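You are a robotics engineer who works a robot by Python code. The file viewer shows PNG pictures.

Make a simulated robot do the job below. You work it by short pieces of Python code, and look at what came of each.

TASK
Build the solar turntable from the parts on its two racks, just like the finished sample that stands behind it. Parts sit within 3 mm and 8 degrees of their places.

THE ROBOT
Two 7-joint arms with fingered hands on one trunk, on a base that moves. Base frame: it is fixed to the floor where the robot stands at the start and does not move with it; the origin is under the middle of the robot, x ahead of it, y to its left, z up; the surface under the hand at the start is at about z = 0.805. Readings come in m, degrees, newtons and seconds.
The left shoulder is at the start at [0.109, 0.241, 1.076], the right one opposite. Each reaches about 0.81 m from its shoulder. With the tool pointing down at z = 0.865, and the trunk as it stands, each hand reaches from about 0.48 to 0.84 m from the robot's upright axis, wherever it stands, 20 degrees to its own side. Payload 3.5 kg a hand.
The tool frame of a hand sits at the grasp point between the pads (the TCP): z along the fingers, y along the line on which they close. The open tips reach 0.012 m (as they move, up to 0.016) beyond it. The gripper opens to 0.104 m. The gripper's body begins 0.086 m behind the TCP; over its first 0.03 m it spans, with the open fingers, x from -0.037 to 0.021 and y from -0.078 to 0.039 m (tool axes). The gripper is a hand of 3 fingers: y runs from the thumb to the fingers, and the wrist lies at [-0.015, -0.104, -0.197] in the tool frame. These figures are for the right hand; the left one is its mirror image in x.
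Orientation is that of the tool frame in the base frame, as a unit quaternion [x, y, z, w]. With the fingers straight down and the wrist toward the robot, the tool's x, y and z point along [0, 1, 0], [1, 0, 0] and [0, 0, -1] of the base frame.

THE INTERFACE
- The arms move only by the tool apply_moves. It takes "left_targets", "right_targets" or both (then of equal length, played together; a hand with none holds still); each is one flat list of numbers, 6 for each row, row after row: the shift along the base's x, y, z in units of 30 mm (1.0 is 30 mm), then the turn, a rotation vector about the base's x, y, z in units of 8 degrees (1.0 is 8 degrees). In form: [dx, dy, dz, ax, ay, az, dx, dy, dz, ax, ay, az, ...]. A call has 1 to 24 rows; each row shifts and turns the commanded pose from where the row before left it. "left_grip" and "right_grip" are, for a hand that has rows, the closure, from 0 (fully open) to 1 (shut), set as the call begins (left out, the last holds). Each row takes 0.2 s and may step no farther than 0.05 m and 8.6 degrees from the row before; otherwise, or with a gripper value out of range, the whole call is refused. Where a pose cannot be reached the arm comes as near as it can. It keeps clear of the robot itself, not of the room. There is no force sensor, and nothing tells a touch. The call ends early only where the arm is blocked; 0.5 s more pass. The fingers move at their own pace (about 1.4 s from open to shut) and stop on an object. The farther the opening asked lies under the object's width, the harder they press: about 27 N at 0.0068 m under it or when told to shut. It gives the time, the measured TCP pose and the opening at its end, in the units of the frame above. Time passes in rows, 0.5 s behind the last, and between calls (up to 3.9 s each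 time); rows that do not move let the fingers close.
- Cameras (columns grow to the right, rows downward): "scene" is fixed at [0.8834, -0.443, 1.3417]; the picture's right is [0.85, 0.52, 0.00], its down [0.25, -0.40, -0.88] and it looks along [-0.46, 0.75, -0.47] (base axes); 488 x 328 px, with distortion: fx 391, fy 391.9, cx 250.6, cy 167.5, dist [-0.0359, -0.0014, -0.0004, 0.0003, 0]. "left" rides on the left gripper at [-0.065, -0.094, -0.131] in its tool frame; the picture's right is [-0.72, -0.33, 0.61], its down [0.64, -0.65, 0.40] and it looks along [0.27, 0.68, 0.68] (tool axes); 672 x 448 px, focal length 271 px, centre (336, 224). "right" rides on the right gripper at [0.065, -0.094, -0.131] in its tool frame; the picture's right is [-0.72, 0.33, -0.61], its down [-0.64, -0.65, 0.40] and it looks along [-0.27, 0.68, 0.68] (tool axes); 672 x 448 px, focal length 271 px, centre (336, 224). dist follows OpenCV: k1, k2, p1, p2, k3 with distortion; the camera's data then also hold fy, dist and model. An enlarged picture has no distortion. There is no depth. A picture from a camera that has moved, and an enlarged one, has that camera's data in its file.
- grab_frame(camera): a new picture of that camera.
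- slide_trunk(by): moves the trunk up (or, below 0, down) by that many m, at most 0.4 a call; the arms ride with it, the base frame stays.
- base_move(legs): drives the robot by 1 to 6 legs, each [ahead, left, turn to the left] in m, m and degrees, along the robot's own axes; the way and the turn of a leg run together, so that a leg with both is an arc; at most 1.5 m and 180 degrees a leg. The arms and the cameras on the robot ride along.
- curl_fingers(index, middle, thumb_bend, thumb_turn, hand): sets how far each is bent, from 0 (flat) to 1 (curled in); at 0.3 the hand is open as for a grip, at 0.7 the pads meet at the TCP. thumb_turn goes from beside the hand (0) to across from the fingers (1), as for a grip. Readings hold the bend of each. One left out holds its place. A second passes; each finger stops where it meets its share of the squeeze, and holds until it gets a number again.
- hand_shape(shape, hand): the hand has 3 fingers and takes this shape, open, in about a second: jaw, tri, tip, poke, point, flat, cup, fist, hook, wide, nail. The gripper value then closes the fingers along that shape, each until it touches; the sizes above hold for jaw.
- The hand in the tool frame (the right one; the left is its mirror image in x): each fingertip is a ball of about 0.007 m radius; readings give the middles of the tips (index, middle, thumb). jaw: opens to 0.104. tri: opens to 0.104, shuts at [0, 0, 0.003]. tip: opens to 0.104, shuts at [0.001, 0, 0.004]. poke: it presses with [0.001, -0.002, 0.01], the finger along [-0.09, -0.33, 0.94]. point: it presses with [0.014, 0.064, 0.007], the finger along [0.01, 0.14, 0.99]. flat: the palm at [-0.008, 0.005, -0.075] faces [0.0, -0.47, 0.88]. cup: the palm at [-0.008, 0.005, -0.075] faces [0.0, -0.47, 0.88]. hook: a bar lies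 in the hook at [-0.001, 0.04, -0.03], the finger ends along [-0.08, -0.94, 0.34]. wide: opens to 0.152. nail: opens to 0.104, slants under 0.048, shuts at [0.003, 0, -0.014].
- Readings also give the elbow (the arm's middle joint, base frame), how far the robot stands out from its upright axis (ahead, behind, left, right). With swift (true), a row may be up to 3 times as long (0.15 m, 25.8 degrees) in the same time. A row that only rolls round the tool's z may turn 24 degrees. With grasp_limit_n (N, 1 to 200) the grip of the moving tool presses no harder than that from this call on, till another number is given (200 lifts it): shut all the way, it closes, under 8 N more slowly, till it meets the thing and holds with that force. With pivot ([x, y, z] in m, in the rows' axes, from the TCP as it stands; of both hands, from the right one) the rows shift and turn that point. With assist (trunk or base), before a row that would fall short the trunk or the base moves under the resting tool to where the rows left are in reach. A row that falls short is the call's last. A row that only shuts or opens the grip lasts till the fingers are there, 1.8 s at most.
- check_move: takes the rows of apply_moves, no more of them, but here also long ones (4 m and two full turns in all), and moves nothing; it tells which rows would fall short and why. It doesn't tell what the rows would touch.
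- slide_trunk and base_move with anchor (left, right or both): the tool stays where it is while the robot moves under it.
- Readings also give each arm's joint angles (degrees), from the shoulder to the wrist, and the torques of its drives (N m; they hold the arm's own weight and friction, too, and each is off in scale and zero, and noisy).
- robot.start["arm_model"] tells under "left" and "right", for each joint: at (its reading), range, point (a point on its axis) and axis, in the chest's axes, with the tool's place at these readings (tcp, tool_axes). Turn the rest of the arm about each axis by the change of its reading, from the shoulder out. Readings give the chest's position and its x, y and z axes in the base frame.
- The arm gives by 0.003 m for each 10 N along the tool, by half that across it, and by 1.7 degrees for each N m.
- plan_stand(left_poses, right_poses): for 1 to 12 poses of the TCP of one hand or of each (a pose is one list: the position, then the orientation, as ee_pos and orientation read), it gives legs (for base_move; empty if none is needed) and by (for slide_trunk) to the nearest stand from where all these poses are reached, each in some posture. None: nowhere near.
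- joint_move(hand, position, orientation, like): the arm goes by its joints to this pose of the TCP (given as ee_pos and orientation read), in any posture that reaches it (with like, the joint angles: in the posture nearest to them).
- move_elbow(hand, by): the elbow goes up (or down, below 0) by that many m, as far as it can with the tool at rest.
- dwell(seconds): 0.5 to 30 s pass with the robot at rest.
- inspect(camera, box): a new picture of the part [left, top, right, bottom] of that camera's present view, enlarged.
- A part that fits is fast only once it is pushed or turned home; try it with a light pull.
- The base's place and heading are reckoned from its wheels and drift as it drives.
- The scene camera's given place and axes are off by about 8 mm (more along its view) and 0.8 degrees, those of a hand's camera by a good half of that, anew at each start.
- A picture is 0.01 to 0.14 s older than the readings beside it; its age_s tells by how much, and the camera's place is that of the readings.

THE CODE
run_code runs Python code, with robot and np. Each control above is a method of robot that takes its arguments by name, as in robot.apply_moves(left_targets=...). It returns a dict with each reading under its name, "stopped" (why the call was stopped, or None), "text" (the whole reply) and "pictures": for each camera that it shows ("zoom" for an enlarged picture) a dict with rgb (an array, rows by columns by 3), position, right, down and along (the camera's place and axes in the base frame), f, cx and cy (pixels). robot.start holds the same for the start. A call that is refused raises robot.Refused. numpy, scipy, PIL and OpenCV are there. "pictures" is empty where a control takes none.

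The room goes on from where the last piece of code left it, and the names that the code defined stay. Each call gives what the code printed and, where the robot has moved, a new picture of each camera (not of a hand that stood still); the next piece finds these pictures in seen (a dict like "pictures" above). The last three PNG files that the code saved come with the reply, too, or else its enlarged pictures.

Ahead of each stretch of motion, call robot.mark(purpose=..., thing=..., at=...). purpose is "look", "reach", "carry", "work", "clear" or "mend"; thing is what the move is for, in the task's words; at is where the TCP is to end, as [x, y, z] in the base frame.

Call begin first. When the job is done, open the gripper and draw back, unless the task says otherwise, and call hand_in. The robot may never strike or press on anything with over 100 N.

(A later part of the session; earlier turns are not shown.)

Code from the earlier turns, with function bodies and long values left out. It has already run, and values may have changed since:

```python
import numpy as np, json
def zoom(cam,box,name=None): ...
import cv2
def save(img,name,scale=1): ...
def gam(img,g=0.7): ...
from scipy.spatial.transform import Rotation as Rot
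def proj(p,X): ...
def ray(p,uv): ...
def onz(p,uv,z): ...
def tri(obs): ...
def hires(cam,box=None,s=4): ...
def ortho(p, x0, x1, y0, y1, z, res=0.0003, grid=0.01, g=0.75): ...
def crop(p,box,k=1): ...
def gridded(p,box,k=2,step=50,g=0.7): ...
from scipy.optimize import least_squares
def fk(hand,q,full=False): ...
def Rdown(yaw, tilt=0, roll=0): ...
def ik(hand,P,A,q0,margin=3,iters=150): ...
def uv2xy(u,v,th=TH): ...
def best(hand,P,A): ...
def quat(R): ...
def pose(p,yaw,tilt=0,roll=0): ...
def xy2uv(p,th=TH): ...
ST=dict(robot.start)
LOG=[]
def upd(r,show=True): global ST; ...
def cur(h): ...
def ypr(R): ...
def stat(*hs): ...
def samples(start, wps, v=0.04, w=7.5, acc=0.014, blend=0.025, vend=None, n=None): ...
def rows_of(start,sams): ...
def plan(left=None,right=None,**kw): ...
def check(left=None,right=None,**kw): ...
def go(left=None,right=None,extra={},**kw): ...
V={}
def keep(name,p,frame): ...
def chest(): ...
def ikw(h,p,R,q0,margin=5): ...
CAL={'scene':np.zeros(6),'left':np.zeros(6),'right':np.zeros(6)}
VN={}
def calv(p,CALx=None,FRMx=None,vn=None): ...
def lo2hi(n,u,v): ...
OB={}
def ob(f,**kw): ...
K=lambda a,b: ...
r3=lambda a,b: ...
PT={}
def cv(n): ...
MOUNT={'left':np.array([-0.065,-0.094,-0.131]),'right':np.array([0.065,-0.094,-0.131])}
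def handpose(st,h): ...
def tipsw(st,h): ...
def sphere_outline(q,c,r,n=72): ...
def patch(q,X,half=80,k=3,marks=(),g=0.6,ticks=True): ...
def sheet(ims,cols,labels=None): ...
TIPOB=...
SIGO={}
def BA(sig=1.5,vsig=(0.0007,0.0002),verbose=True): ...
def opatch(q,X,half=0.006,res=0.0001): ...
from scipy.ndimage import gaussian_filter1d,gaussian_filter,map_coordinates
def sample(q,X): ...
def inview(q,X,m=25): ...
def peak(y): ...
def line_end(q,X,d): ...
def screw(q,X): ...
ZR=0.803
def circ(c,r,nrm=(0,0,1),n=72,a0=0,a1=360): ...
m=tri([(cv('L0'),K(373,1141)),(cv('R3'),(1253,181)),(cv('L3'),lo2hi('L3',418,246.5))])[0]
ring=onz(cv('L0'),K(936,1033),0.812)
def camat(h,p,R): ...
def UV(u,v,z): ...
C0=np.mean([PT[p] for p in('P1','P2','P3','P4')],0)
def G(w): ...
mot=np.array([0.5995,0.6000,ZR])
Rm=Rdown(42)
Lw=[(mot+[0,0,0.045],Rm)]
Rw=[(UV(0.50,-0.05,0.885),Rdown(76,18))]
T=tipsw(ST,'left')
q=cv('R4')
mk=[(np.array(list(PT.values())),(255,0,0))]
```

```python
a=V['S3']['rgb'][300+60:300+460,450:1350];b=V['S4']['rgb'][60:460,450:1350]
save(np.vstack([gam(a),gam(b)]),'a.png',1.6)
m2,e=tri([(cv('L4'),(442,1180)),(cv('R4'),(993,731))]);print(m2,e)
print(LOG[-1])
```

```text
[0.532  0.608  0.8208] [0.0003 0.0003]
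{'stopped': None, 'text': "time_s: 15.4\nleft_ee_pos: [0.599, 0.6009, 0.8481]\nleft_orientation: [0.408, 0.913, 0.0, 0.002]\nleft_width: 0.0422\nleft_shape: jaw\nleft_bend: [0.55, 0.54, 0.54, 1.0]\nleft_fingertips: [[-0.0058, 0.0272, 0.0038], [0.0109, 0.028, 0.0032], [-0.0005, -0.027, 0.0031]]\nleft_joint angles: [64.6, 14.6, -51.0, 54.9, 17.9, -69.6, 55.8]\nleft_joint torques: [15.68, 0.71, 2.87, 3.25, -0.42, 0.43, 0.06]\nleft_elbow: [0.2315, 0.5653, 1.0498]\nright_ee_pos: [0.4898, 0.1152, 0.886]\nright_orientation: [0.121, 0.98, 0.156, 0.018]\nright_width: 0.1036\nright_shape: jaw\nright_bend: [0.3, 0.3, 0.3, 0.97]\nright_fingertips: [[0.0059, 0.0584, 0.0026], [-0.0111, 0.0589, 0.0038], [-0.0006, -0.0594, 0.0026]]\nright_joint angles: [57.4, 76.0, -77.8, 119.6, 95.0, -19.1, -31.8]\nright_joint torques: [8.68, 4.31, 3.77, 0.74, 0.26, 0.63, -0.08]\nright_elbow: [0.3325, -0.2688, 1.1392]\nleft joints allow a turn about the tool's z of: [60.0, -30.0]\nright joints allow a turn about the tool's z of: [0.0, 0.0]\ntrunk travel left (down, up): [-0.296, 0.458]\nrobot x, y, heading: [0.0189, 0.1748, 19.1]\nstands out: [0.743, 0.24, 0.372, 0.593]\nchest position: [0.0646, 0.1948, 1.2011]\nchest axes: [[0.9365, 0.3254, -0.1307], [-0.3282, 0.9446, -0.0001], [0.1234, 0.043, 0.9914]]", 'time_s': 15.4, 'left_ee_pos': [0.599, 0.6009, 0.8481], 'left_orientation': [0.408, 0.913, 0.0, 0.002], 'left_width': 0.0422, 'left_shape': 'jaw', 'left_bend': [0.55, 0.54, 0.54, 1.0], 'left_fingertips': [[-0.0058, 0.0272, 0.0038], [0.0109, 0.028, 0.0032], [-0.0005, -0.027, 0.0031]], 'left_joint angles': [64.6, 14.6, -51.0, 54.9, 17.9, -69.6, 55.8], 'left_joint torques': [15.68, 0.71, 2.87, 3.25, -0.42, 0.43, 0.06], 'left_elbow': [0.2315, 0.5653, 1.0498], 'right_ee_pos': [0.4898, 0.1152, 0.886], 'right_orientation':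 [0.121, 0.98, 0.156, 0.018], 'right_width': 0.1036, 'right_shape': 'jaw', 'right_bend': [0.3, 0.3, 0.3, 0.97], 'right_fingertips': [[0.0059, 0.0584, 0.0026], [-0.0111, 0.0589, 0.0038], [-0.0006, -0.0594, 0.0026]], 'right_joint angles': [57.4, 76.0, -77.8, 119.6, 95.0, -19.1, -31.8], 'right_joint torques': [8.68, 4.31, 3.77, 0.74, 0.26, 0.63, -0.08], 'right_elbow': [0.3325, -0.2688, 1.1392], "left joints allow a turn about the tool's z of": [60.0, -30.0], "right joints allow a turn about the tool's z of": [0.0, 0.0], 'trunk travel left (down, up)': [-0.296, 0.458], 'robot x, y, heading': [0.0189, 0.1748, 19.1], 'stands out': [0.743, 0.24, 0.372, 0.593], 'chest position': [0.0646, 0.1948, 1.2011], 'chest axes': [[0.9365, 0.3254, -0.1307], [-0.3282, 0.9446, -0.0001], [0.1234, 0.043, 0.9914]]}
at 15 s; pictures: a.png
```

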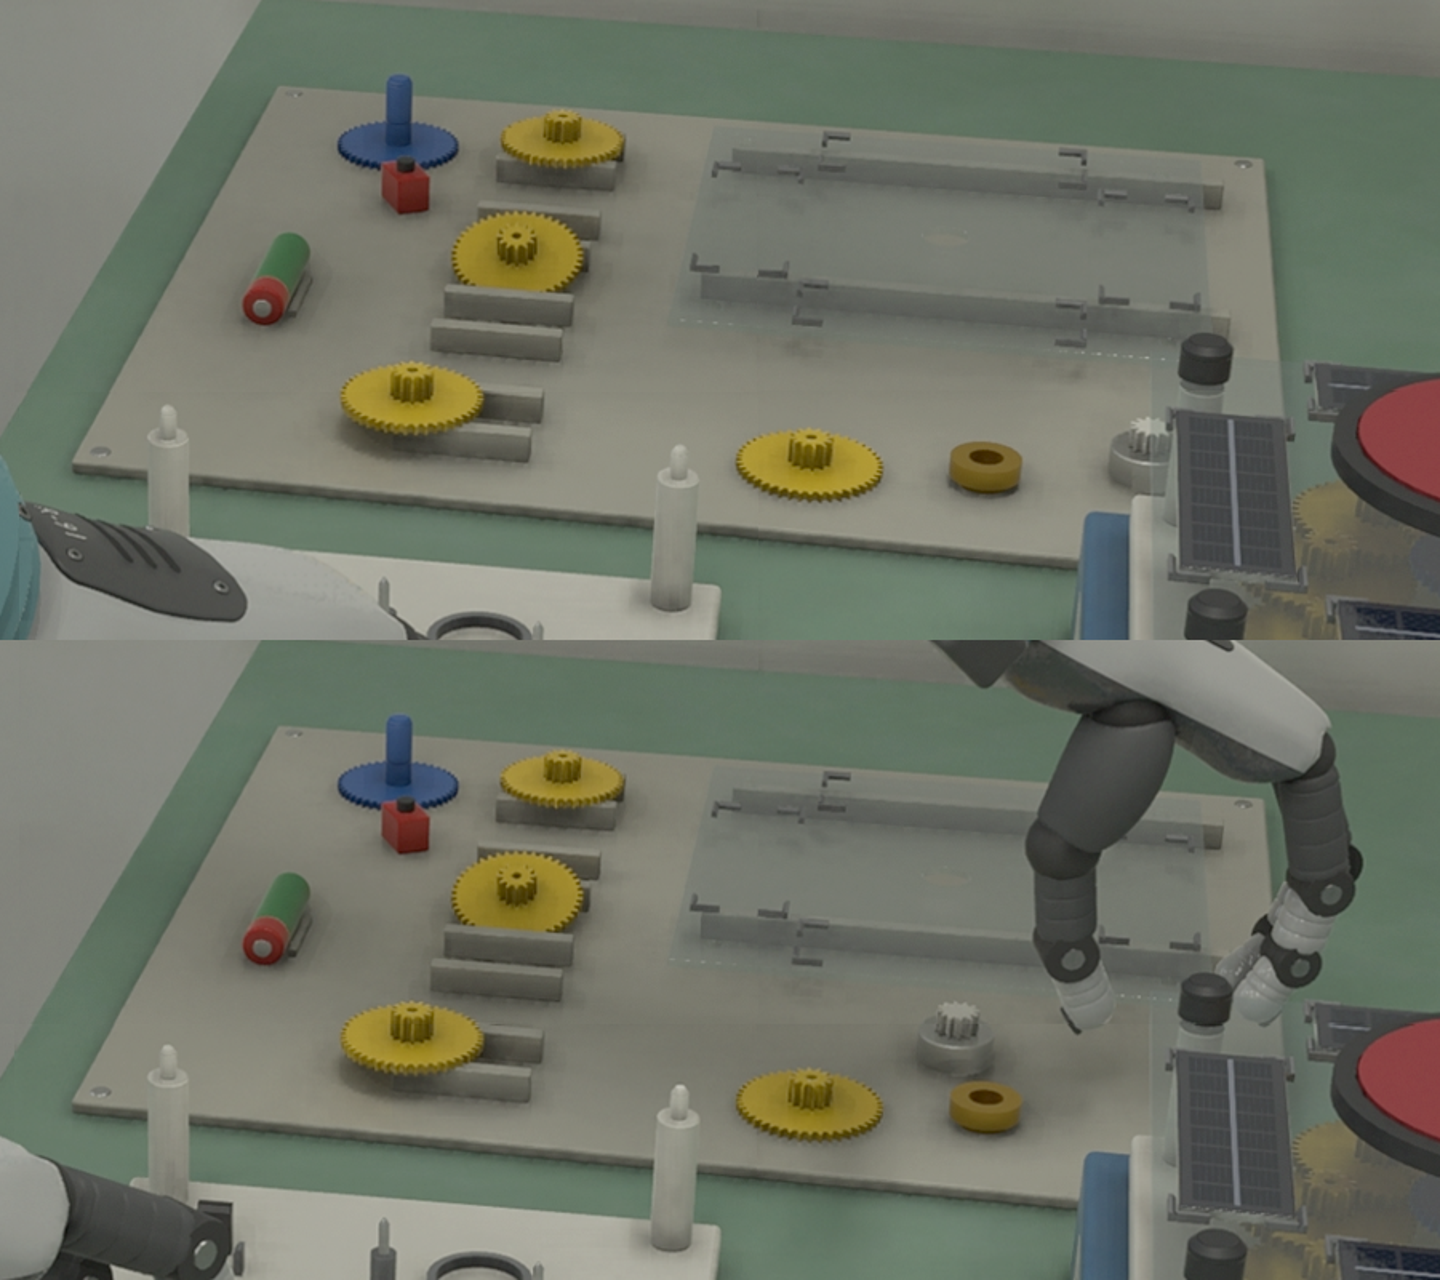

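```python
EZ=np.array([0,0,1.])
def m_circ(c,r,nrm=EZ,n=48,cam=None,side=None):
    P=circ(c,r,nrm,n);T=np.cross(np.array(nrm,float),P-c);T/=np.linalg.norm(T,axis=1,keepdims=True)
    if side:
        nrm=np.array(nrm,float);d=cam-c;d=d-nrm*(d@nrm)/(nrm@nrm);d/=np.linalg.norm(d);b=np.cross(nrm,d);b/=np.linalg.norm(b)
        t=np.radians(np.linspace(-80,80,n//2))[:,None];sg=1 if side=='near' else -1
        P=c+r*(sg*np.cos(t)*d+np.sin(t)*b);T=-sg*np.sin(t)*d+np.cos(t)*b
    return P,T
def m_cyl(p0,p1,r,cam,n=10):
    ax=p1-p0;ax=ax/np.linalg.norm(ax);d=cam-p0;d=d-ax*(d@ax);D=np.linalg.norm(d);d/=D;b=np.cross(ax,d)
    t=np.linspace(0.1,0.9,n)[:,None];o=[r*(r/D*d+sg*np.sqrt(1-(r/D)**2)*b) for sg in(1,-1)]
    return np.vstack([p0+t*(p1-p0)+o_ for o_ in o]),np.tile(ax,(2*n,1))
def m_line(p0,p1,n=12,a=0.08):
    p0=np.array(p0,float);p1=np.array(p1,float);t=np.linspace(a,1-a,n)[:,None];return p0+t*(p1-p0),np.tile((p1-p0)/np.linalg.norm(p1-p0),(n,1))
def cat(ms): return np.vstack([a for a,b in ms]),np.vstack([b for a,b in ms])
def find_edges(q,P,T,w=6,sg=1.0,thr=2.0):
    uv=proj(q,P);t=proj(q,P+1e-4*T)-uv;t/=np.linalg.norm(t,axis=1,keepdims=True)+1e-12;n=np.stack([-t[:,1],t[:,0]],1)
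    a=np.arange(-w-3,w+3.01,0.25);b=np.arange(-2,2.1,1.)
    g=uv[:,None,None]+a[None,:,None,None]*n[:,None,None]+b[None,None,:,None]*t[:,None,None]-0.5
    g=g.reshape(len(uv),-1,2).astype(np.float32)
    I=cv2.remap(q['rgb'],g[...,0],g[...,1],cv2.INTER_LINEAR).astype(float).reshape(len(uv),len(a),len(b),3).mean(2)
    Gd=np.linalg.norm(gaussian_filter1d(I,sg*4,axis=1,order=1),axis=-1)*4/np.sqrt(3)
    loc=(Gd[:,1:-1]>=Gd[:,:-2])&(Gd[:,1:-1]>Gd[:,2:])&(np.abs(a[1:-1])<=w)
    sc=np.sqrt(Gd[:,1:-1])*np.exp(-0.5*(a[1:-1]/(0.6*w))**2)*loc;i=sc.argmax(1)+1;k_=np.arange(len(uv))
    y0,y1,y2=Gd[k_,i-1],Gd[k_,i],Gd[k_,i+1];off=a[i]+0.25*np.clip(0.5*(y0-y2)/(y0-2*y1+y2-1e-9),-1,1)
    H,W=q['rgb'].shape[:2];ok=(sc.max(1)>0)&(uv[:,0]>w+4)&(uv[:,0]<W-w-4)&(uv[:,1]>w+4)&(uv[:,1]<H-w-4)
    wt=np.clip((y1-0.3*thr)/thr,0,1)*ok
    return uv+off[:,None]*n,n,wt
def efit(model,x0,qs,ws=(10,6,3,2),prior=None,scale=1e-3,shift=False,mask=None,fs=0.7):
    # model(x,q)->(P,T); shift: x is a 2D picture shift
    x=np.array(x0,float)
    for w in ws:
        E=[]
        for q in qs:
            if shift: q=dict(q,cx=q['cx']+x[0],cy=q['cy']+x[1])
            P,T=model(x,q);e,n,wt=find_edges(q,P,T,w)
            if mask is not None: wt=wt*mask(q,P)
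            E.append((e,n,wt))
        def res(x):
            r=[((proj(q,model(x,q)[0])+(x[:2] if shift else 0)-e)*n).sum(1)*wt for q,(e,n,wt) in zip(qs,E)]
            if prior is not None: r.append((x-np.array(x0))/np.array(prior))
            return np.concatenate(r)
        s_=least_squares(res,x,loss='cauchy',f_scale=max(fs,w/4),x_scale=scale);x=s_.x
    r=res(x);i=0;st=[]
    for e,n,wt in E:
        rr=r[i:i+len(wt)];i+=len(wt);g=(wt>0.5)&(np.abs(rr)<1.2);st.append((int(g.sum()),len(wt),float(np.sqrt((rr[g]**2).mean()).round(2)) if g.any() else 0))
    return x,st
ZB=0.811
def m_pin(c,r1,r2,h2,q,zb=None):
    cam=q['position'];b=np.array([c[0],c[1],zb or ZB])
    return cat([m_cyl(b,c,r1,cam,12),m_cyl(c+[0,0,.002],c+[0,0,h2],r2,cam,5),m_circ(c,r1,n=24),m_circ(b,r1,n=16,cam=cam,side='near')])
for f,uv in dict(P1=(510,420),P2=(1024,757),P4=(603,860),G5=(842,824),G4=(859,943),G1=(916,939),G2=(958,1004),G3=(952,1039),RS1=(97,1286),LS1=(197,359),gA=(921,727)).items(): OB[f]['R4']=np.array(uv,float)
OB['LS4']['L4']=np.array((1080,178.));OB['LS4'].pop('L3');OB['LS4']['L3']=proj(cv('L3'),PT['LS4']+[-0.0025,0.0011,0]);OB['LS4']['L0']=proj(cv('L0'),PT['LS4']+[-0.0015,0.0005,0])
ob('m2',L4=(442,1180),R4=(993,717),S4=(450+958/1.6,60+(1010-640)/1.6))
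TIPOB+= [('L4','left',0,(469,258),3),('L4','left',1,(359,338),3),('L4','left',2,(604,705),8)]
rp=BA(sig=1.5,vsig=(0.001,0.0005))
for n in['R4']:
    q=cv(n)
    for a_,b_ in [('A0','A1'),('A1','A0'),('B0','B1')]: OB[a_][n]=line_end(q,PT[a_],PT[b_]-PT[a_])
rp=BA(sig=1.5,vsig=(0.001,0.0005))
PIN={}
for f in['G1','G2','G3','G4','G5','P1','P2','P3','P4']:
    g=f[0]=='G';x0=np.r_[PT[f]-[0,0,.0095 if g else .009],.0035 if g else .006,.0014 if g else .0026,ZB]
    x,st=efit(lambda x,q:m_pin(x[:3],x[3],x[4],.006,q,x[5]),x0,[cv(n) for n in['S0','L0','R3','R4']],ws=(6,4,3,2));PIN[f]=x;print(f,x,st)
```

```text
L3 left 0 [-0.5 -0.7]; L3 left 1 [2.9 0. ]; L3 left 2 [-8.3 -7.8]; R3 right 0 [-2.   1.4]; R3 right 1 [-1.9 -0.8]; R3 right 2 [  6.8 -20.6]; S3 left 0 [ 1.9 -2.3]; S3 left 2 [-1.6 -0.3]; S3 right 1 [-1.5 -0.1]; S3 right 0 [0.4 0.6]; S3 right 2 [-0.2  1.2]; L4 left 0 [-1.1 -1.8]; L4 left 1 [1.4 1.1]; L4 left 2 [2.8 3.5]; 
rms 1.8096033900356903 big {('P2', 'R4'): array([-2. , 15.5]), ('G5', 'R4'): array([ 0.6, 14.5]), ('gA', 'R4'): array([ 0.6, 14. ])}
scene [ 0.058 -0.493  0.377] [-3.78  5.74 -4.83] sd [0.05 0.06 0.06] [0.9 0.8 1.1]
left [-0.499  0.248  0.268] [ 6.37 -1.31  4.84] sd [0.07 0.07 0.06] [0.5 0.4 0.6]
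right [-0.116 -0.201 -0.308] [1.36 3.68 1.67] sd [0.06 0.06 0.05] [0.5 0.5 0.6]
{0: array([ 0.0002, -0.0018, -0.0061]), 1: array([0., 0., 0.])}
{'L0': (array([ 0.01, -0.03, -0.01]), array([ 0.26,  0.49, -0.58])), 'L1': (array([-0.  ,  0.05, -0.02]), array([-0.82, -0.19, -0.12])), 'L2': (array([-0.02, -0.03,  0.04]), array([ 0.82, -0.16,  0.2 ])), 'L3': (array([ 0.  ,  0.03, -0.  ]), array([-0.16,  0.06, -0.11])), 'L4': (array([ 0.  , -0.01, -0.  ]), array([ 0.11, -0.26,  0.49])), 'R0': (array([-0.  , -0.01,  0.02]), array([-0.1 , -0.09,  0.34])), 'R1': (array([ 0.05, -0.02,  0.03]), array([-0.15, -0.03,  0.41])), 'R3': (array([ 0.02, -0.02,  0.04]), array([ 0.24,  0.33, -1.23])), 'R4': (array([-0.11,  0.02, -0.12]), array([-0.03, -0.11,  0.06]))}
L3 left 0 [-0.6 -0.7]; L3 left 1 [2.7 0.1]; L3 left 2 [-8.7 -7.8]; R3 right 0 [-2.4  1.1]; R3 right 1 [-2.3 -1. ]; R3 right 2 [  6.  -20.8]; S3 left 0 [ 1.9 -2.3]; S3 left 2 [-1.5 -0.3]; S3 right 1 [-1.6 -0.2]; S3 right 0 [0.3 0.6]; S3 right 2 [-0.3  1.2]; L4 left 0 [-1.1 -1.8]; L4 left 1 [1.4 1.1]; L4 left 2 [2.6 3.4]; 
rms 1.8459238488725733 big {('P2', 'R4'): array([-1.5, 16. ]), ('G5', 'R4'): array([ 1. , 14.9]), ('gA', 'R4'): array([ 0.7, 14.7]), ('m2', 'R4'): array([0.6, 4.7])}
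scene [ 0.062 -0.493  0.372] [-3.76  5.82 -4.65] sd [0.05 0.06 0.06] [0.9 0.8 1.1]
left [-0.5    0.248  0.258] [ 6.38 -1.33  4.86] sd [0.07 0.07 0.06] [0.5 0.4 0.6]
right [-0.092 -0.191 -0.307] [1.19 3.79 2.01] sd [0.06 0.06 0.05] [0.5 0.5 0.6]
{0: array([ 0.0002, -0.0018, -0.0063]), 1: array([0., 0., 0.])}
{'L0': (array([ 0.  , -0.03, -0.01]), array([ 0.27,  0.5 , -0.63])), 'L1': (array([ 0.  ,  0.05, -0.02]), array([-0.76, -0.19, -0.12])), 'L2': (array([-0.01, -0.03,  0.04]), array([ 0.88, -0.17,  0.21])), 'L3': (array([ 0.  ,  0.04, -0.01]), array([-0.19,  0.04, -0.1 ])), 'L4': (array([ 0., -0., -0.]), array([ 0.07, -0.28,  0.52])), 'R0': (array([-0.  , -0.01,  0.02]), array([-0.2 , -0.1 ,  0.57])), 'R1': (array([ 0.05, -0.02,  0.03]), array([-0.13, -0.01,  0.53])), 'R3': (array([ 0.  , -0.01,  0.04]), array([ 0.21,  0.14, -0.91])), 'R4': (array([-0.07,  0.02, -0.12]), array([-0.03,  0.2 , -0.27]))}
G1 [0.4994 0.3707 0.8225 0.0035 0.0015 0.8108] [(41, 66, 0.57), (59, 66, 0.39), (61, 66, 0.36), (62, 66, 0.62)]
G2 [0.5093 0.3439 0.8272 0.0035 0.0015 0.8109] [(53, 66, 0.56), (59, 66, 0.37), (42, 66, 0.38), (41, 66, 0.61)]
G3 [0.5046 0.3158 0.8318 0.0035 0.0015 0.8109] [(59, 66, 0.51), (61, 66, 0.33), (57, 66, 0.33), (57, 66, 0.42)]
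G4 [0.4761 0.3156 0.8364 0.0035 0.0015 0.8109] [(62, 66, 0.51), (61, 66, 0.38), (57, 66, 0.31), (58, 66, 0.4)]
G5 [0.4661 0.3423 0.8408 0.0035 0.0015 0.8109] [(48, 66, 0.47), (57, 66, 0.27), (53, 66, 0.34), (54, 66, 0.55)]
P1 [0.3711 0.386  0.852  0.0059 0.0025 0.811 ] [(60, 66, 0.64), (47, 66, 0.48), (0, 66, 0), (58, 66, 0.48)]
P2 [0.5098 0.4377 0.8514 0.006  0.0025 0.8106] [(57, 66, 0.59), (59, 66, 0.45), (60, 66, 0.6), (38, 66, 0.62)]
P3 [0.5614 0.2988 0.8516 0.006  0.0024 0.8108] [(57, 66, 0.48), (59, 66, 0.44), (61, 66, 0.58), (40, 66, 0.62)]
P4 [0.4225 0.247  0.8521 0.006  0.0024 0.8113] [(62, 66, 0.5), (52, 66, 0.53), (54, 66, 0.38), (49, 66, 0.53)]
at 15 s; pictures: none, as the robot has not moved
```

```python
def pinmodel(f,c): 
    g=f[0]=='G';return lambda x,q:m_pin(c,.0035 if g else .006,.0015 if g else .0025,.006,q)
def locate(n,model,ws=(8,5,3,2),q=None):
    x,st=efit(model,[0,0],[q or cv(n)],ws=ws,shift=True,scale=1,prior=[30,30]);return x,st[0]
def add_pins(n,fs=None,minfrac=0.5,ws=(8,5,3,2)):
    q=cv(n);o=[]
    for f in fs or PIN:
        c=PT[f]
        if not inview(q,c,20): continue
        x,st=locate(n,pinmodel(f,c),ws)
        if st[0]>minfrac*st[1]: OB[f][n]=proj(q,c)+x;o.append((f,x.round(1).tolist(),st[0]))
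    return o
for f in PIN: PT[f]=PIN[f][:3].copy();OB[f]={}
for n in['S0','L0','R0','R3','R4','L3','S4']: print(n,add_pins(n))
OB['gA'].pop('R4');OB['m2']['R4']=np.array((993,729.))
SIGO.update({f:0.5 for f in PIN})
rp=BA(sig=1.5,vsig=(0.001,0.0006))
for f in PT:print(f,PT[f],end='; ')
keep('L4b',hires('left',[280,340,430,440],6),1)
def m_motor(c,q,ax=EZ):
    cam=q['position'];return cat([m_cyl(c+ax*.001,c+ax*.009,.012,cam,6),m_circ(c+ax*.0003,.0118,ax,40,cam,'near'),m_circ(c+ax*.0098,.0117,ax,40,cam,'far')])
x,st=efit(lambda x,q:m_motor(x,q),np.r_[PT['m2'][:2],ZR],[cv('L4b'),cv('R4'),cv('S4')]);print(x,st);mot=x
save(sheet([patch(cv(n),mot+[0,0,.006],hf,240/hf,[(m_motor(mot,cv(n))[0],(255,0,0))]) for n,hf in(('L4b',200),('R4',60),('S4',50))],3),'a.png')
```

```text
S0 [('G1', [-0.3, -1.3], 51), ('G2', [-0.2, -1.0], 60), ('G3', [-0.2, -0.8], 61), ('G4', [-0.0, -0.7], 61), ('G5', [-0.2, -0.6], 49), ('P1', [-0.5, -0.3], 60), ('P2', [-0.5, -0.3], 59), ('P3', [-0.1, -0.1], 58), ('P4', [-0.2, -0.5], 57)]
L0 [('G1', [-0.4, -0.2], 61), ('G2', [-0.3, -0.2], 59), ('G3', [-0.2, -0.0], 60), ('G4', [-0.1, 0.1], 62), ('G5', [-0.0, 0.3], 56), ('P1', [1.0, 1.4], 60), ('P2', [-0.3, -0.0], 57), ('P3', [0.0, 0.2], 58), ('P4', [0.2, 0.7], 56)]
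R0 [('P3', [0.0, 0.1], 57)]
R3 [('G1', [-0.4, 0.2], 61), ('G2', [-0.2, -0.0], 41), ('G3', [-0.2, -0.0], 57), ('G4', [-0.3, -0.1], 59), ('G5', [-0.2, -0.0], 57), ('P2', [-0.6, 0.7], 55), ('P3', [-0.4, 0.3], 62), ('P4', [0.4, -0.4], 51)]
R4 [('G1', [0.1, 0.8], 63), ('G2', [-0.4, 1.1], 44), ('G3', [-0.3, 0.7], 57), ('G4', [0.1, 0.5], 57), ('G5', [-0.0, 0.8], 55), ('P1', [0.2, 0.1], 58), ('P2', [-0.7, 2.4], 55), ('P3', [0.0, 0.6], 39), ('P4', [1.0, -1.4], 51)]
L3 [('P2', [-0.8, 1.2], 54)]
S4 [('G1', [-0.3, -1.3], 54), ('G2', [-0.2, -1.1], 61), ('G3', [-0.2, -0.8], 62), ('G4', [-0.0, -0.7], 64), ('G5', [-0.2, -0.5], 47), ('P1', [-0.5, 0.8], 51), ('P2', [-0.5, -0.5], 58), ('P3', [-0.2, -0.3], 62), ('P4', [-0.3, -0.5], 48)]
L3 left 0 [-0.4 -1.3]; L3 left 1 [ 3.  -0.7]; L3 left 2 [ -9.5 -10.9]; R3 right 0 [-2.5  1.7]; R3 right 1 [-2.6 -0.4]; R3 right 2 [  7.7 -22.9]; S3 left 0 [ 2.2 -2. ]; S3 left 2 [-1.2 -0.1]; S3 right 1 [-1.7  0.3]; S3 right 0 [0.2 1.1]; S3 right 2 [-0.3  1.5]; L4 left 0 [-2.2 -1.4]; L4 left 1 [0.2 1.5]; L4 left 2 [1.  4.6]; 
rms 0.30760460047254873 big {}
scene [ 0.031 -0.507  0.349] [-3.63  5.25 -5.19] sd [0.04 0.05 0.05] [0.9 0.7 1. ]
left [-0.48   0.219  0.229] [ 6.44 -1.23  4.71] sd [0.06 0.07 0.06] [0.5 0.5 0.6]
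right [ 0.024 -0.089 -0.329] [0.73 4.37 1.7 ] sd [0.05 0.05 0.05] [0.6 0.5 0.6]
{0: array([ 0.0001, -0.0017, -0.0062]), 1: array([0., 0., 0.])}
{'L0': (array([-0.  , -0.01, -0.01]), array([ 0.25,  0.51, -0.73])), 'L1': (array([ 0.01,  0.03, -0.01]), array([-0.84, -0.22, -0.01])), 'L2': (array([-0.01, -0.03,  0.05]), array([ 0.9 , -0.16,  0.37])), 'L3': (array([ 0.01,  0.04, -0.02]), array([-0.37, -0.01, -0.05])), 'L4': (array([-0.  , -0.02,  0.  ]), array([ 0.28, -0.14,  0.2 ])), 'R0': (array([ 0.02,  0.02, -0.  ]), array([-0.38, -0.09,  0.97])), 'R1': (array([0.02, 0.02, 0.  ]), array([ 0.09, -0.04,  0.61])), 'R3': (array([-0.  ,  0.01,  0.03]), array([ 0.17,  0.3 , -0.63])), 'R4': (array([ 0.01, -0.06, -0.04]), array([-0.05,  0.21, -0.86]))}
RS1 [0.3983 0.1766 0.8042]; RS2 [0.7106 0.2814 0.8042]; RS3 [0.7963 0.0261 0.8042]; RS4 [ 0.4837 -0.0786  0.804 ]; LS1 [0.3073 0.448  0.8042]; LS3 [0.5467 0.8651 0.8042]; LS4 [0.6482 0.5626 0.8042]; P1 [0.3706 0.3861 0.852 ]; P2 [0.5094 0.4378 0.8516]; P3 [0.5611 0.2989 0.8518]; P4 [0.4222 0.2472 0.8522]; G5 [0.4658 0.3425 0.841 ]; G4 [0.4758 0.3157 0.8366]; G3 [0.5043 0.3159 0.8321]; G2 [0.5091 0.3441 0.8275]; G1 [0.4991 0.3708 0.8229]; A0 [0.4665 0.1596 0.8072]; A1 [0.4772 0.077  0.8072]; B0 [0.5597 0.1899 0.8171]; B1 [0.5865 0.111  0.8172]; C0 [0.5273 0.0615 0.8172]; C1 [ 0.5439 -0.0202  0.8171]; D0 [0.6037 0.0911 0.8171]; D1 [0.6276 0.0113 0.8171]; gA [0.5055 0.5496 0.8161]; m2 [0.5319 0.6075 0.8214]; [0.5317 0.6071 0.8039] [(31, 52, 0.56), (22, 52, 0.57), (36, 52, 0.47)]
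at 15 s; pictures: a.png
```

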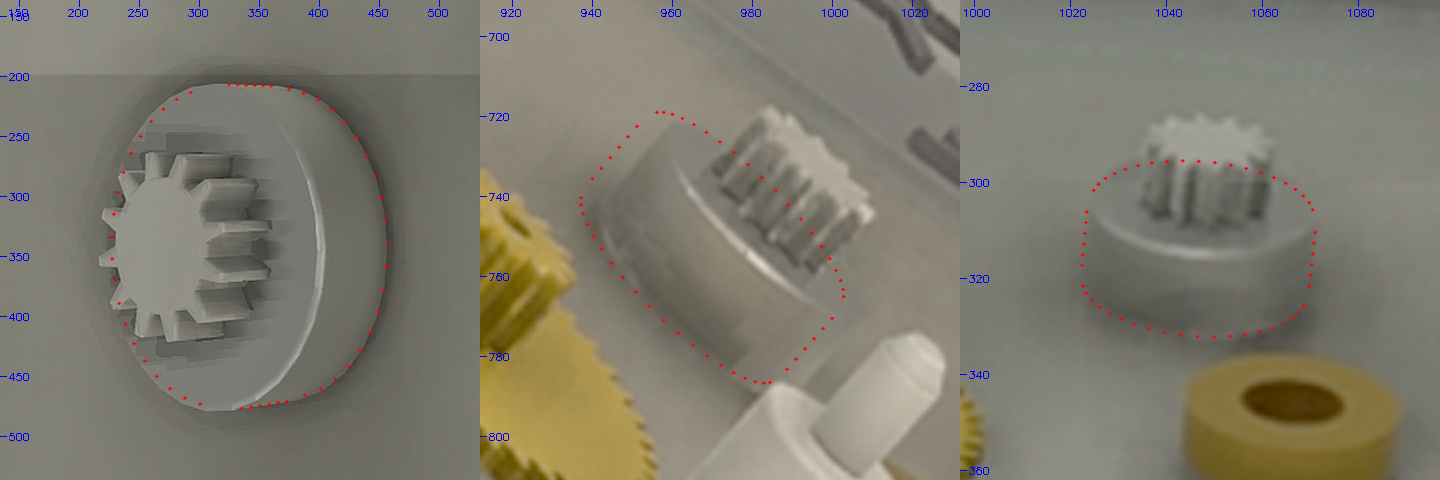

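```python
Rm=Rdown(42)
pg=np.array([0.5318,0.6072,0.8035+0.0082])-Rm@np.array([0.0025,0.001,0.0035])
robot.mark(purpose='reach',thing='the motor, at the place it shifted to',at=list(map(float,pg)))
r=go([(pg+[0,0,0.028],Rm),(pg,Rm)],vend=0.005,blend=0.015)
keep('L5',hires('left',[270,215,400,360],6),1);keep('R5',hires('right',[280,90,392,164],6),1)
stat('left')
mk=lambda n:[(m_motor(mot,cv(n))[0],(255,0,0))]+[(sphere_outline(cv(n),c,0.007),(0,255,0)) for c in tipsw(ST,'left')]
save(sheet([patch(cv(n),mot+[0,0,.006],hf,350/hf,mk(n)) for n,hf in(('L5',350),('R5',120))],2),'a.png')
```

```text
left 6 rows; err mm [ 1.1 -0.2  0.8] deg [0.2  0.16 0.35] w 0.0443 elbow [0.1716, 0.6033, 1.0178]
left p [0.5338 0.6045 0.816 ] yaw/tilt/roll [42.35  0.01  0.26] w 0.0443 jaw elbow [0.1716, 0.6033, 1.0178] q [53.7, 25.5, -51.6, 75.7, 16.4, -74.4, 62.3]
   tips [[-0.0071, 0.0287, 0.004], [0.0109, 0.028, 0.0032], [0.0, -0.0298, 0.0035]] bend [0.54, 0.54, 0.52, 1.0]
at 17 s; pictures: scene, left, a.png
```

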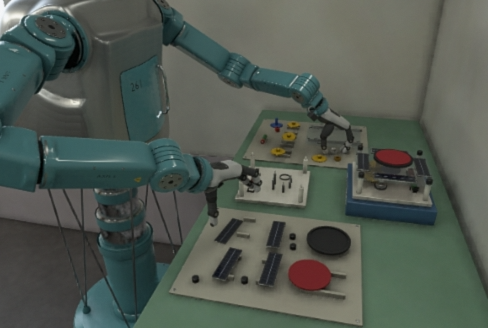

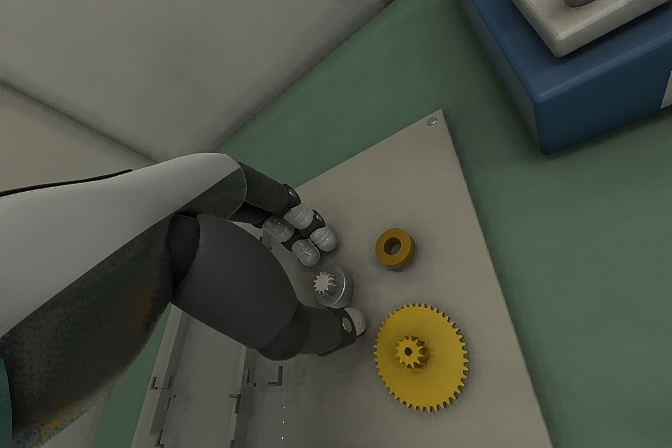

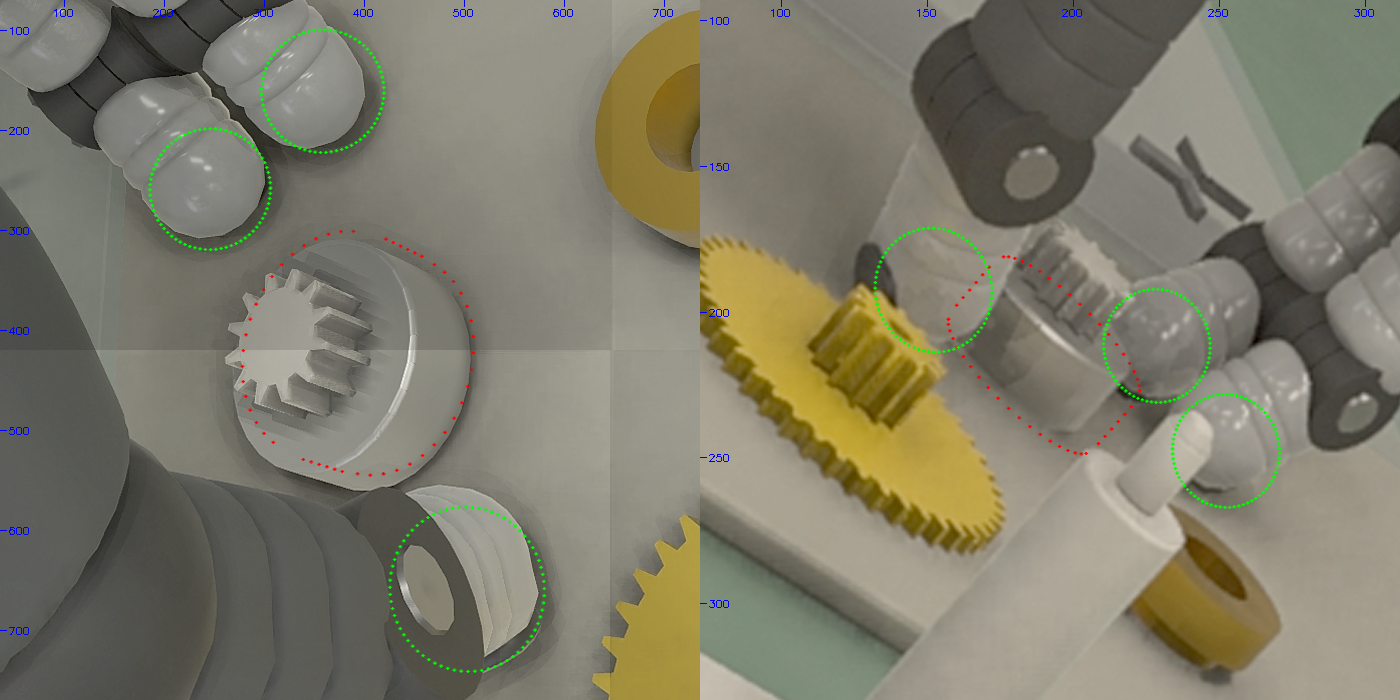

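```python
for n in['R4','R5','L4','L4b','L5']: print(n,V[n]['position'],V[n]['along'],V[n]['right'],V[n].get('age_s'))
stat()
print(ST['chest position'],ST['robot x, y, heading'])
keep('R5b',hires('right',[150,0,390,260],6),1);keep('L5b',hires('left',[270,90,490,420],6),1)
for n in['R5b','L5b']: print(n,V[n]['position'],V[n]['along'],V[n]['right'],V[n].get('age_s'))
print(add_pins('R5b',ws=(14,8,5,3,2)))
print(screw(cv('L5b'),PT['LS4']),proj(cv('L5b'),PT['LS4']))
save(sheet([patch(cv('L5b'),PT['LS4'],60,4,[(circ(PT['LS4'],.0033),(255,0,0))]),patch(cv('L5b'),mot+[0,0,.006],350,.8,mk('L5b'))],2),'a.png')
```

```text
R4 [0.3957 0.0061 0.9836] [ 0.469   0.7682 -0.4358] [ 0.7294 -0.0587  0.6815] 0.108
R5 [0.3957 0.0058 0.9838] [ 0.469   0.7681 -0.4359] [ 0.7295 -0.0587  0.6814] 0.105
L4 [0.572  0.4918 0.9783] [ 0.3307  0.656  -0.6784] [ 0.2396 -0.7537 -0.612 ] 0.09
L4b [0.572  0.4918 0.9783] [ 0.3307  0.656  -0.6784] [ 0.2396 -0.7537 -0.612 ] 0.09
L5 [0.5085 0.4943 0.9479] [ 0.3254  0.6604 -0.6768] [ 0.2423 -0.7501 -0.6154] 0.087
left p [0.5338 0.6045 0.816 ] yaw/tilt/roll [42.35  0.01  0.26] w 0.0443 jaw elbow [0.1716, 0.6033, 1.0178] q [53.7, 25.5, -51.6, 75.7, 16.4, -74.4, 62.3]
   tips [[-0.0071, 0.0287, 0.004], [0.0109, 0.028, 0.0032], [0.0, -0.0298, 0.0035]] bend [0.54, 0.54, 0.52, 1.0]
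right p [0.4899 0.1149 0.8862] yaw/tilt/roll [75.83 18.07  0.16] w 0.1036 jaw elbow [0.3338, -0.2708, 1.1385] q [57.4, 75.9, -77.8, 119.5, 95.1, -19.2, -31.9]
   tips [[0.0059, 0.0584, 0.0026], [-0.0111, 0.0589, 0.0038], [-0.0006, -0.0594, 0.0026]] bend [0.3, 0.3, 0.3, 0.97]
[0.0642, 0.1944, 1.2015] [0.0189, 0.1748, 19.1]
R5b [0.3957 0.0058 0.9838] [ 0.469   0.7681 -0.4359] [ 0.7295 -0.0587  0.6814] 0.105
L5b [0.5085 0.4943 0.9479] [ 0.3254  0.6604 -0.6768] [ 0.2423 -0.7501 -0.6154] 0.087
[('G1', [0.8, -2.7], 62), ('G2', [0.9, -2.5], 41), ('G3', [1.0, -2.7], 58), ('G4', [0.9, -2.8], 61), ('G5', [0.8, -2.9], 57), ('P1', [0.1, -4.4], 59), ('P2', [1.0, -2.5], 59), ('P3', [1.6, -2.5], 42), ('P4', [0.4, -3.7], 54)]
(array([971.779 , 187.0937]), np.float64(3.7123074390905746)) [962.8828 201.2789]
at 17 s; pictures: a.png
```

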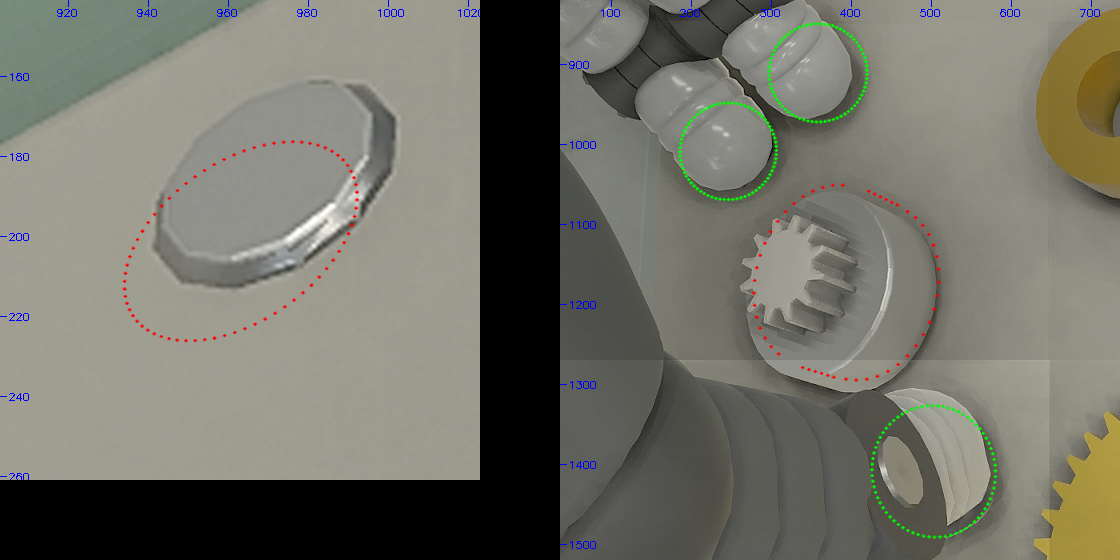

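```python
MR={}
for h in('left','right'):
    Ms=[];ts=[]
    for n,p in V.items():
        if p['cam']==h:
            hp,hR=handpose(p['st'],h);A=np.stack([p['right'],p['down'],p['along']],1);Ms.append(hR.T@A);ts.append(hR.T@(p['position']-hp))
    MR[h]=(Rot.from_matrix(np.array(Ms)).mean().as_matrix(),np.mean(ts,0));print(h,MR[h][1],np.std(ts,0)*1000,np.degrees(np.std([Rot.from_matrix(M@MR[h][0].T).as_rotvec() for M in Ms],0)))
def toolcam(p,C=None):
    # the calibrated camera, in the tool frame
    h=p['cam'];A,t=MR[h];c=(C or CAL)[h];pos=t+A@c[3:];A=A@Rot.from_rotvec(c[:3]).as_matrix()
    return dict(position=pos,right=A[:,0],down=A[:,1],along=A[:,2],f=p['f'],cx=p['cx'],cy=p['cy'],rgb=p['rgb'],cam=h)
def handof(q):
    # true hand pose from a calibrated (world) camera
    tc=toolcam(q);A=np.stack([q['right'],q['down'],q['along']],1);B=np.stack([tc['right'],tc['down'],tc['along']],1);R=A@B.T
    return q['position']-R@tc['position'],R
def m_bush(c,q,ax=EZ,r=.011,r0=.005,h=.006):
    cam=q['position'];return cat([m_circ(c,r,ax,40),m_circ(c,r0,ax,24),m_circ(c-ax*h,r,ax,30,cam,'near')])
b0=tri([(cv('L4'),(857,1042)),(cv('L5b'),((396-270)*6,(245-90)*6)),(cv('S4'),(1067,345))]);print(b0)
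x,st=efit(lambda x,q:m_bush(x[:3],q,EZ,x[3],x[4],x[5]),np.r_[b0[0],.011,.005,.006],[cv(n) for n in('L4','L3','S0','R3','L0')],ws=(12,8,5,3));print(x,st);BU=x
g0=PT['gA']
save(sheet([patch(cv(n),BU[:3],hf,200/hf,[(m_bush(BU[:3],cv(n),EZ,*BU[3:])[0],(255,0,0))]) for n,hf in(('L4',180),('L5b',180),('L3',80),('S0',40))]+[patch(cv(n),g0-[0,0,.005],hf,200/hf,[(circ(g0,.007),(255,0,0)),(circ(g0,.002),(255,0,0)),(circ(g0-[0,0,.009],.023),(0,0,255))]) for n,hf in(('R4',90),('L5b',380),('L3',160),('S0',60))],4),'a.png')
```

```text
left [-0.0639 -0.0934 -0.1311] [0.5422 0.9537 0.8206] [0.0543 0.1148 0.0769]
right [ 0.0648 -0.0931 -0.1319] [0.5394 0.8976 1.3308] [0.0942 0.0507 0.0467]
(array([0.557, 0.567, 0.815]), array([0.0012, 0.001 , 0.0002]))
[0.556  0.5699 0.8129 0.011  0.0054 0.0081] [(74, 79, 0.37), (67, 79, 0.41), (73, 79, 0.49), (65, 79, 0.46), (69, 79, 0.37)]
at 17 s; pictures: a.png
```

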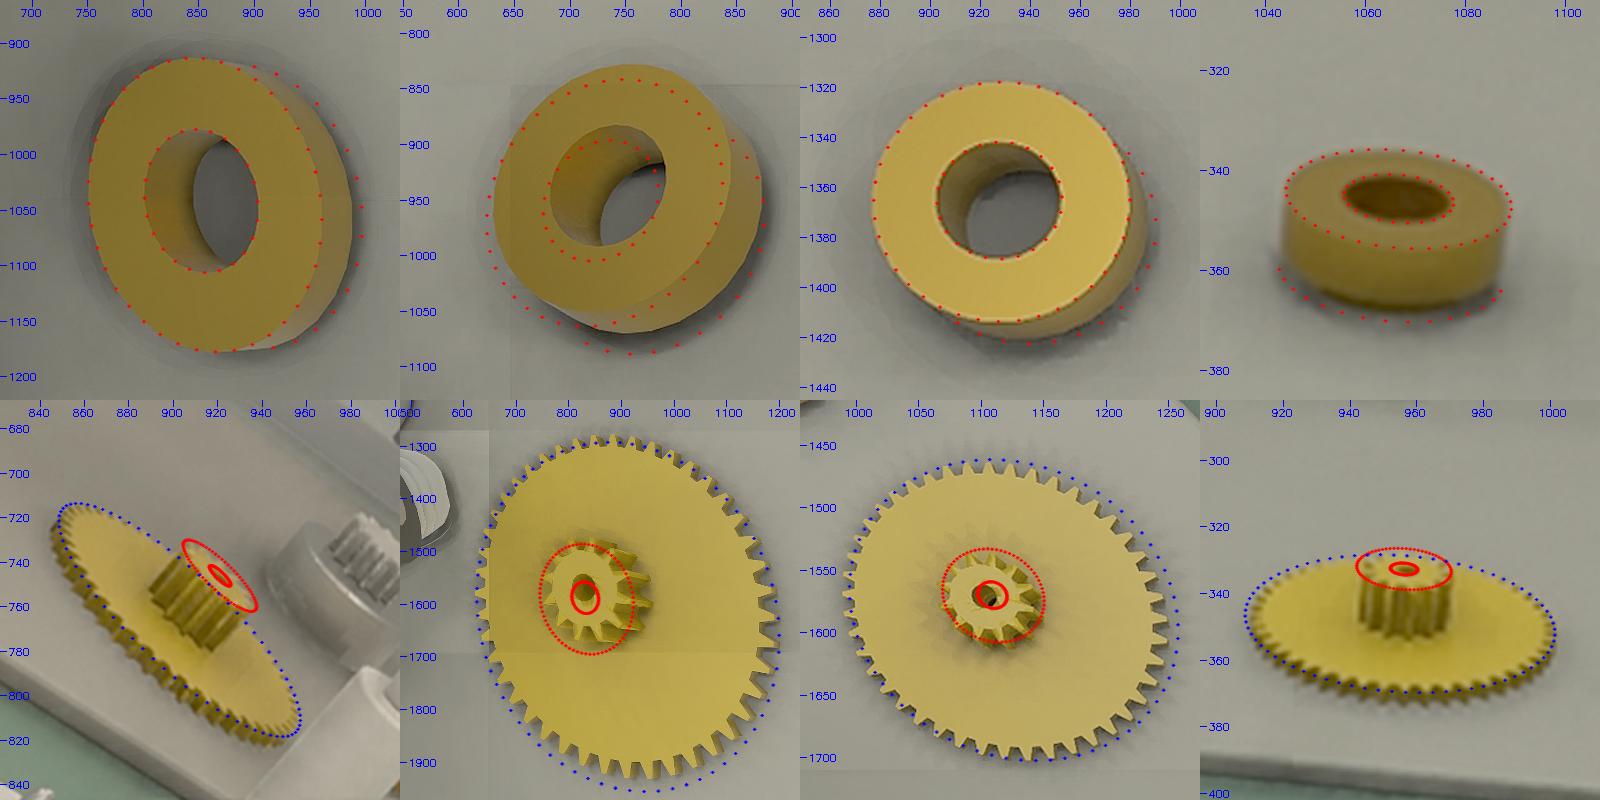

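```python
PT['bush']=BU[:3].copy();SIGO['bu']=0.5;OB['bush']={}
for n in('L4','L3','S0','R3','L0','L5b'):
    q=cv(n);x,st=locate(n,lambda x,q:m_bush(PT['bush'],q,EZ,.011,.0054,.006),ws=(18,10,5,3,2));OB['bush'][n]=proj(q,PT['bush'])+x;print(n,x,st)
OB['LS4']['L5b']=np.array((970.,185.));OB['gA']['L5b']=np.array((830.,1567.));OB['gA']['R4']=np.array((919.,747.));OB['gA']['L3']=np.array((1103.,1571.));OB['gA']['S0']=np.array((957.,333.))
OB.pop('m2');PT.pop('m2')
rp=BA(sig=1.5,vsig=(0.001,0.0007))
for n in VN:
    p=V[n];h=p['cam'];hp,hR=handpose(p['st'],h);d=hp+hR@MOUNT[h]-p['position']
    print(n,'ee-cam',(d*1000).round(1),'true-cam',(VN[n][3:]*1000).round(1))
print(PT['gA'],PT['bush'],PT['LS4'])
hp,hR=handof(cv('L5b'));print(hp,ypr(hR))
x,st=efit(lambda x,q:m_motor(np.r_[x,0.8035],q),[0.529,0.607],[cv('L5b')],ws=(20,12,6,3));print(x,st,hR.T@(np.r_[x,0.8035]-hp))
```

```text
L4 [ 0.0843 -0.0196] (79, 79, 0.37)
L3 [-0.5142  0.0317] (78, 79, 0.2)
S0 [-0.2813  0.0954] (76, 79, 0.37)
R3 [ 0.2259 -0.3566] (77, 79, 0.34)
L0 [ 0.3624 -0.0137] (79, 79, 0.25)
L5b [  6.6746 -13.5116] (78, 79, 0.42)
L3 left 0 [-1.3 -1.9]; L3 left 1 [ 2.1 -1.2]; L3 left 2 [-10.5 -10.5]; R3 right 0 [-2.3  2. ]; R3 right 1 [-2.5 -0.2]; R3 right 2 [  8.  -22.5]; S3 left 0 [ 2. -2.]; S3 left 2 [-1.3 -0.1]; S3 right 1 [-1.6  0.3]; S3 right 0 [0.3 1.1]; S3 right 2 [-0.1  1.5]; L4 left 0 [-2.  -0.9]; L4 left 1 [0.4 1.9]; L4 left 2 [1.3 4.8]; 
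rms 0.2555919231878476 big {}
scene [ 0.03  -0.496  0.355] [-3.79  5.21 -5.25] sd [0.04 0.05 0.05] [0.8 0.7 1. ]
left [-0.48   0.227  0.232] [ 6.24 -0.91  4.89] sd [0.06 0.07 0.06] [0.5 0.5 0.6]
right [ 0.001 -0.091 -0.327] [0.6  4.27 1.81] sd [0.05 0.05 0.04] [0.5 0.5 0.6]
{0: array([-0.    , -0.0019, -0.0063]), 1: array([0., 0., 0.])}
{'L0': (array([ 0.  , -0.02, -0.01]), array([ 0.27,  0.48, -0.57])), 'L1': (array([ 0.  ,  0.02, -0.02]), array([-0.84, -0.31,  0.13])), 'L2': (array([-0.01, -0.02,  0.04]), array([ 0.99, -0.24,  0.54])), 'L3': (array([-0.01,  0.03, -0.02]), array([-0.2 , -0.29, -0.14])), 'L4': (array([-0.01, -0.02, -0.01]), array([ 0.55, -0.46,  0.47])), 'L5b': (array([0.01, 0.03, 0.02]), array([-0.75,  0.62, -0.64])), 'R0': (array([0.02, 0.01, 0.  ]), array([-0.4 ,  0.05,  1.18])), 'R1': (array([0.02, 0.02, 0.01]), array([ 0.03, -0.01,  0.83])), 'R3': (array([-0.  ,  0.01,  0.04]), array([ 0.18,  0.21, -0.46])), 'R4': (array([ 0.02, -0.06, -0.04]), array([-0.06,  0.13, -0.75])), 'R5b': (array([-0.02, -0.  , -0.02]), array([ 0.23,  0.23, -0.5 ]))}
L0 ee-cam [ 0.7 -0.6 -0.9] true-cam [ 0.3  0.5 -0.6]
L1 ee-cam [ 0.  -2.1  0.5] true-cam [-0.8 -0.3  0.1]
L2 ee-cam [ 1.1 -0.1  0.1] true-cam [ 1.  -0.2  0.5]
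L3 ee-cam [-1.  -1.7 -0.1] true-cam [-0.2 -0.3 -0.1]
R0 ee-cam [0.4 0.5 0.8] true-cam [-0.4  0.1  1.2]
R1 ee-cam [ 0.2 -0.8  0.9] true-cam [ 0.  -0.   0.8]
R3 ee-cam [-0.9  0.6 -2.7] true-cam [ 0.2  0.2 -0.5]
L4 ee-cam [-0.1 -1.8  0.9] true-cam [ 0.5 -0.5  0.5]
R4 ee-cam [-0.3 -1.3 -2.1] true-cam [-0.1  0.1 -0.7]
L5b ee-cam [-0.  -1.6 -1.2] true-cam [-0.7  0.6 -0.6]
R5b ee-cam [-0.4 -1.1 -2. ] true-cam [ 0.2  0.2 -0.5]
[0.5057 0.5508 0.8154] [0.556  0.5699 0.8129] [0.6482 0.5625 0.8042]
[0.5338 0.6053 0.8164] [42.2551  0.0454  0.1415]
[0.5291 0.6078] [(31, 52, 0.57)] [ 0.005  -0.0018  0.0129]
at 17 s; pictures: none, as the robot has not moved
```

```python
def rel(h,d,rot=(0,0,0),n=1,extra={},hold=0):
    row=list(np.array(d,float)/n/0.03)+list(np.array(rot,float)/n/8)
    return upd(robot.apply_moves(**{h+'_targets':[float(x) for x in row*n+[0]*6*hold]},**extra))
def grip(h,g,lim=None):
    ex={h+'_grip':g}
    if lim: ex['grasp_limit_n']=lim
    return upd(robot.apply_moves(**{h+'_targets':[0.]*6},**ex))
rel('left',hR@np.array([0.0025,-0.0028,0.0013]))
r=grip('left',1.0,10);print(r['text'][:600]);stat('left')
keep('L6',hires('left',[270,215,382,360],6),1);keep('R6',hires('right',[280,90,392,164],6),1)
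save(sheet([patch(cv(n),mot+[0,0,.006],hf,350/hf) for n,hf in(('L6',300),('R6',120))],2),'a.png')
```

```text
time_s: 18.3
left_ee_pos: [0.5306, 0.603, 0.8168]
left_orientation: [0.404, 0.915, -0.001, 0.001]
left_width: 0.0333
left_shape: jaw
left_bend: [0.59, 0.59, 0.56, 1.0]
left_fingertips: [[-0.0059, 0.0213, 0.0044], [0.0106, 0.0221, 0.0041], [-0.0002, -0.0279, 0.0035]]
left_joint angles: [53.3, 26.1, -51.4, 76.9, 16.7, -74.8, 62.4]
left_joint torques: [10.08, 2.41, 2.08, 1.17, -0.29, -0.14, -0.08]
left_elbow: [0.1705, 0.6057, 1.0157]
right_ee_pos: [0.4898, 0.1148, 0.8861]
right_orientation: [0.122, 0.98, 0.156, 0.018]
right_width: 0.1036
right_shape: jaw
right_bend: [0.3, 0.3, 0.3, 0.97]
right_fi
left p [0.5306 0.603  0.8168] yaw/tilt/roll [42.35 -0.06 -0.15] w 0.0333 jaw elbow [0.1705, 0.6057, 1.0157] q [53.3, 26.1, -51.4, 76.9, 16.7, -74.8, 62.4]
   tips [[-0.0059, 0.0213, 0.0044], [0.0106, 0.0221, 0.0041], [-0.0002, -0.0279, 0.0035]] bend [0.59, 0.59, 0.56, 1.0]
at 18 s; pictures: scene, left, a.png
```

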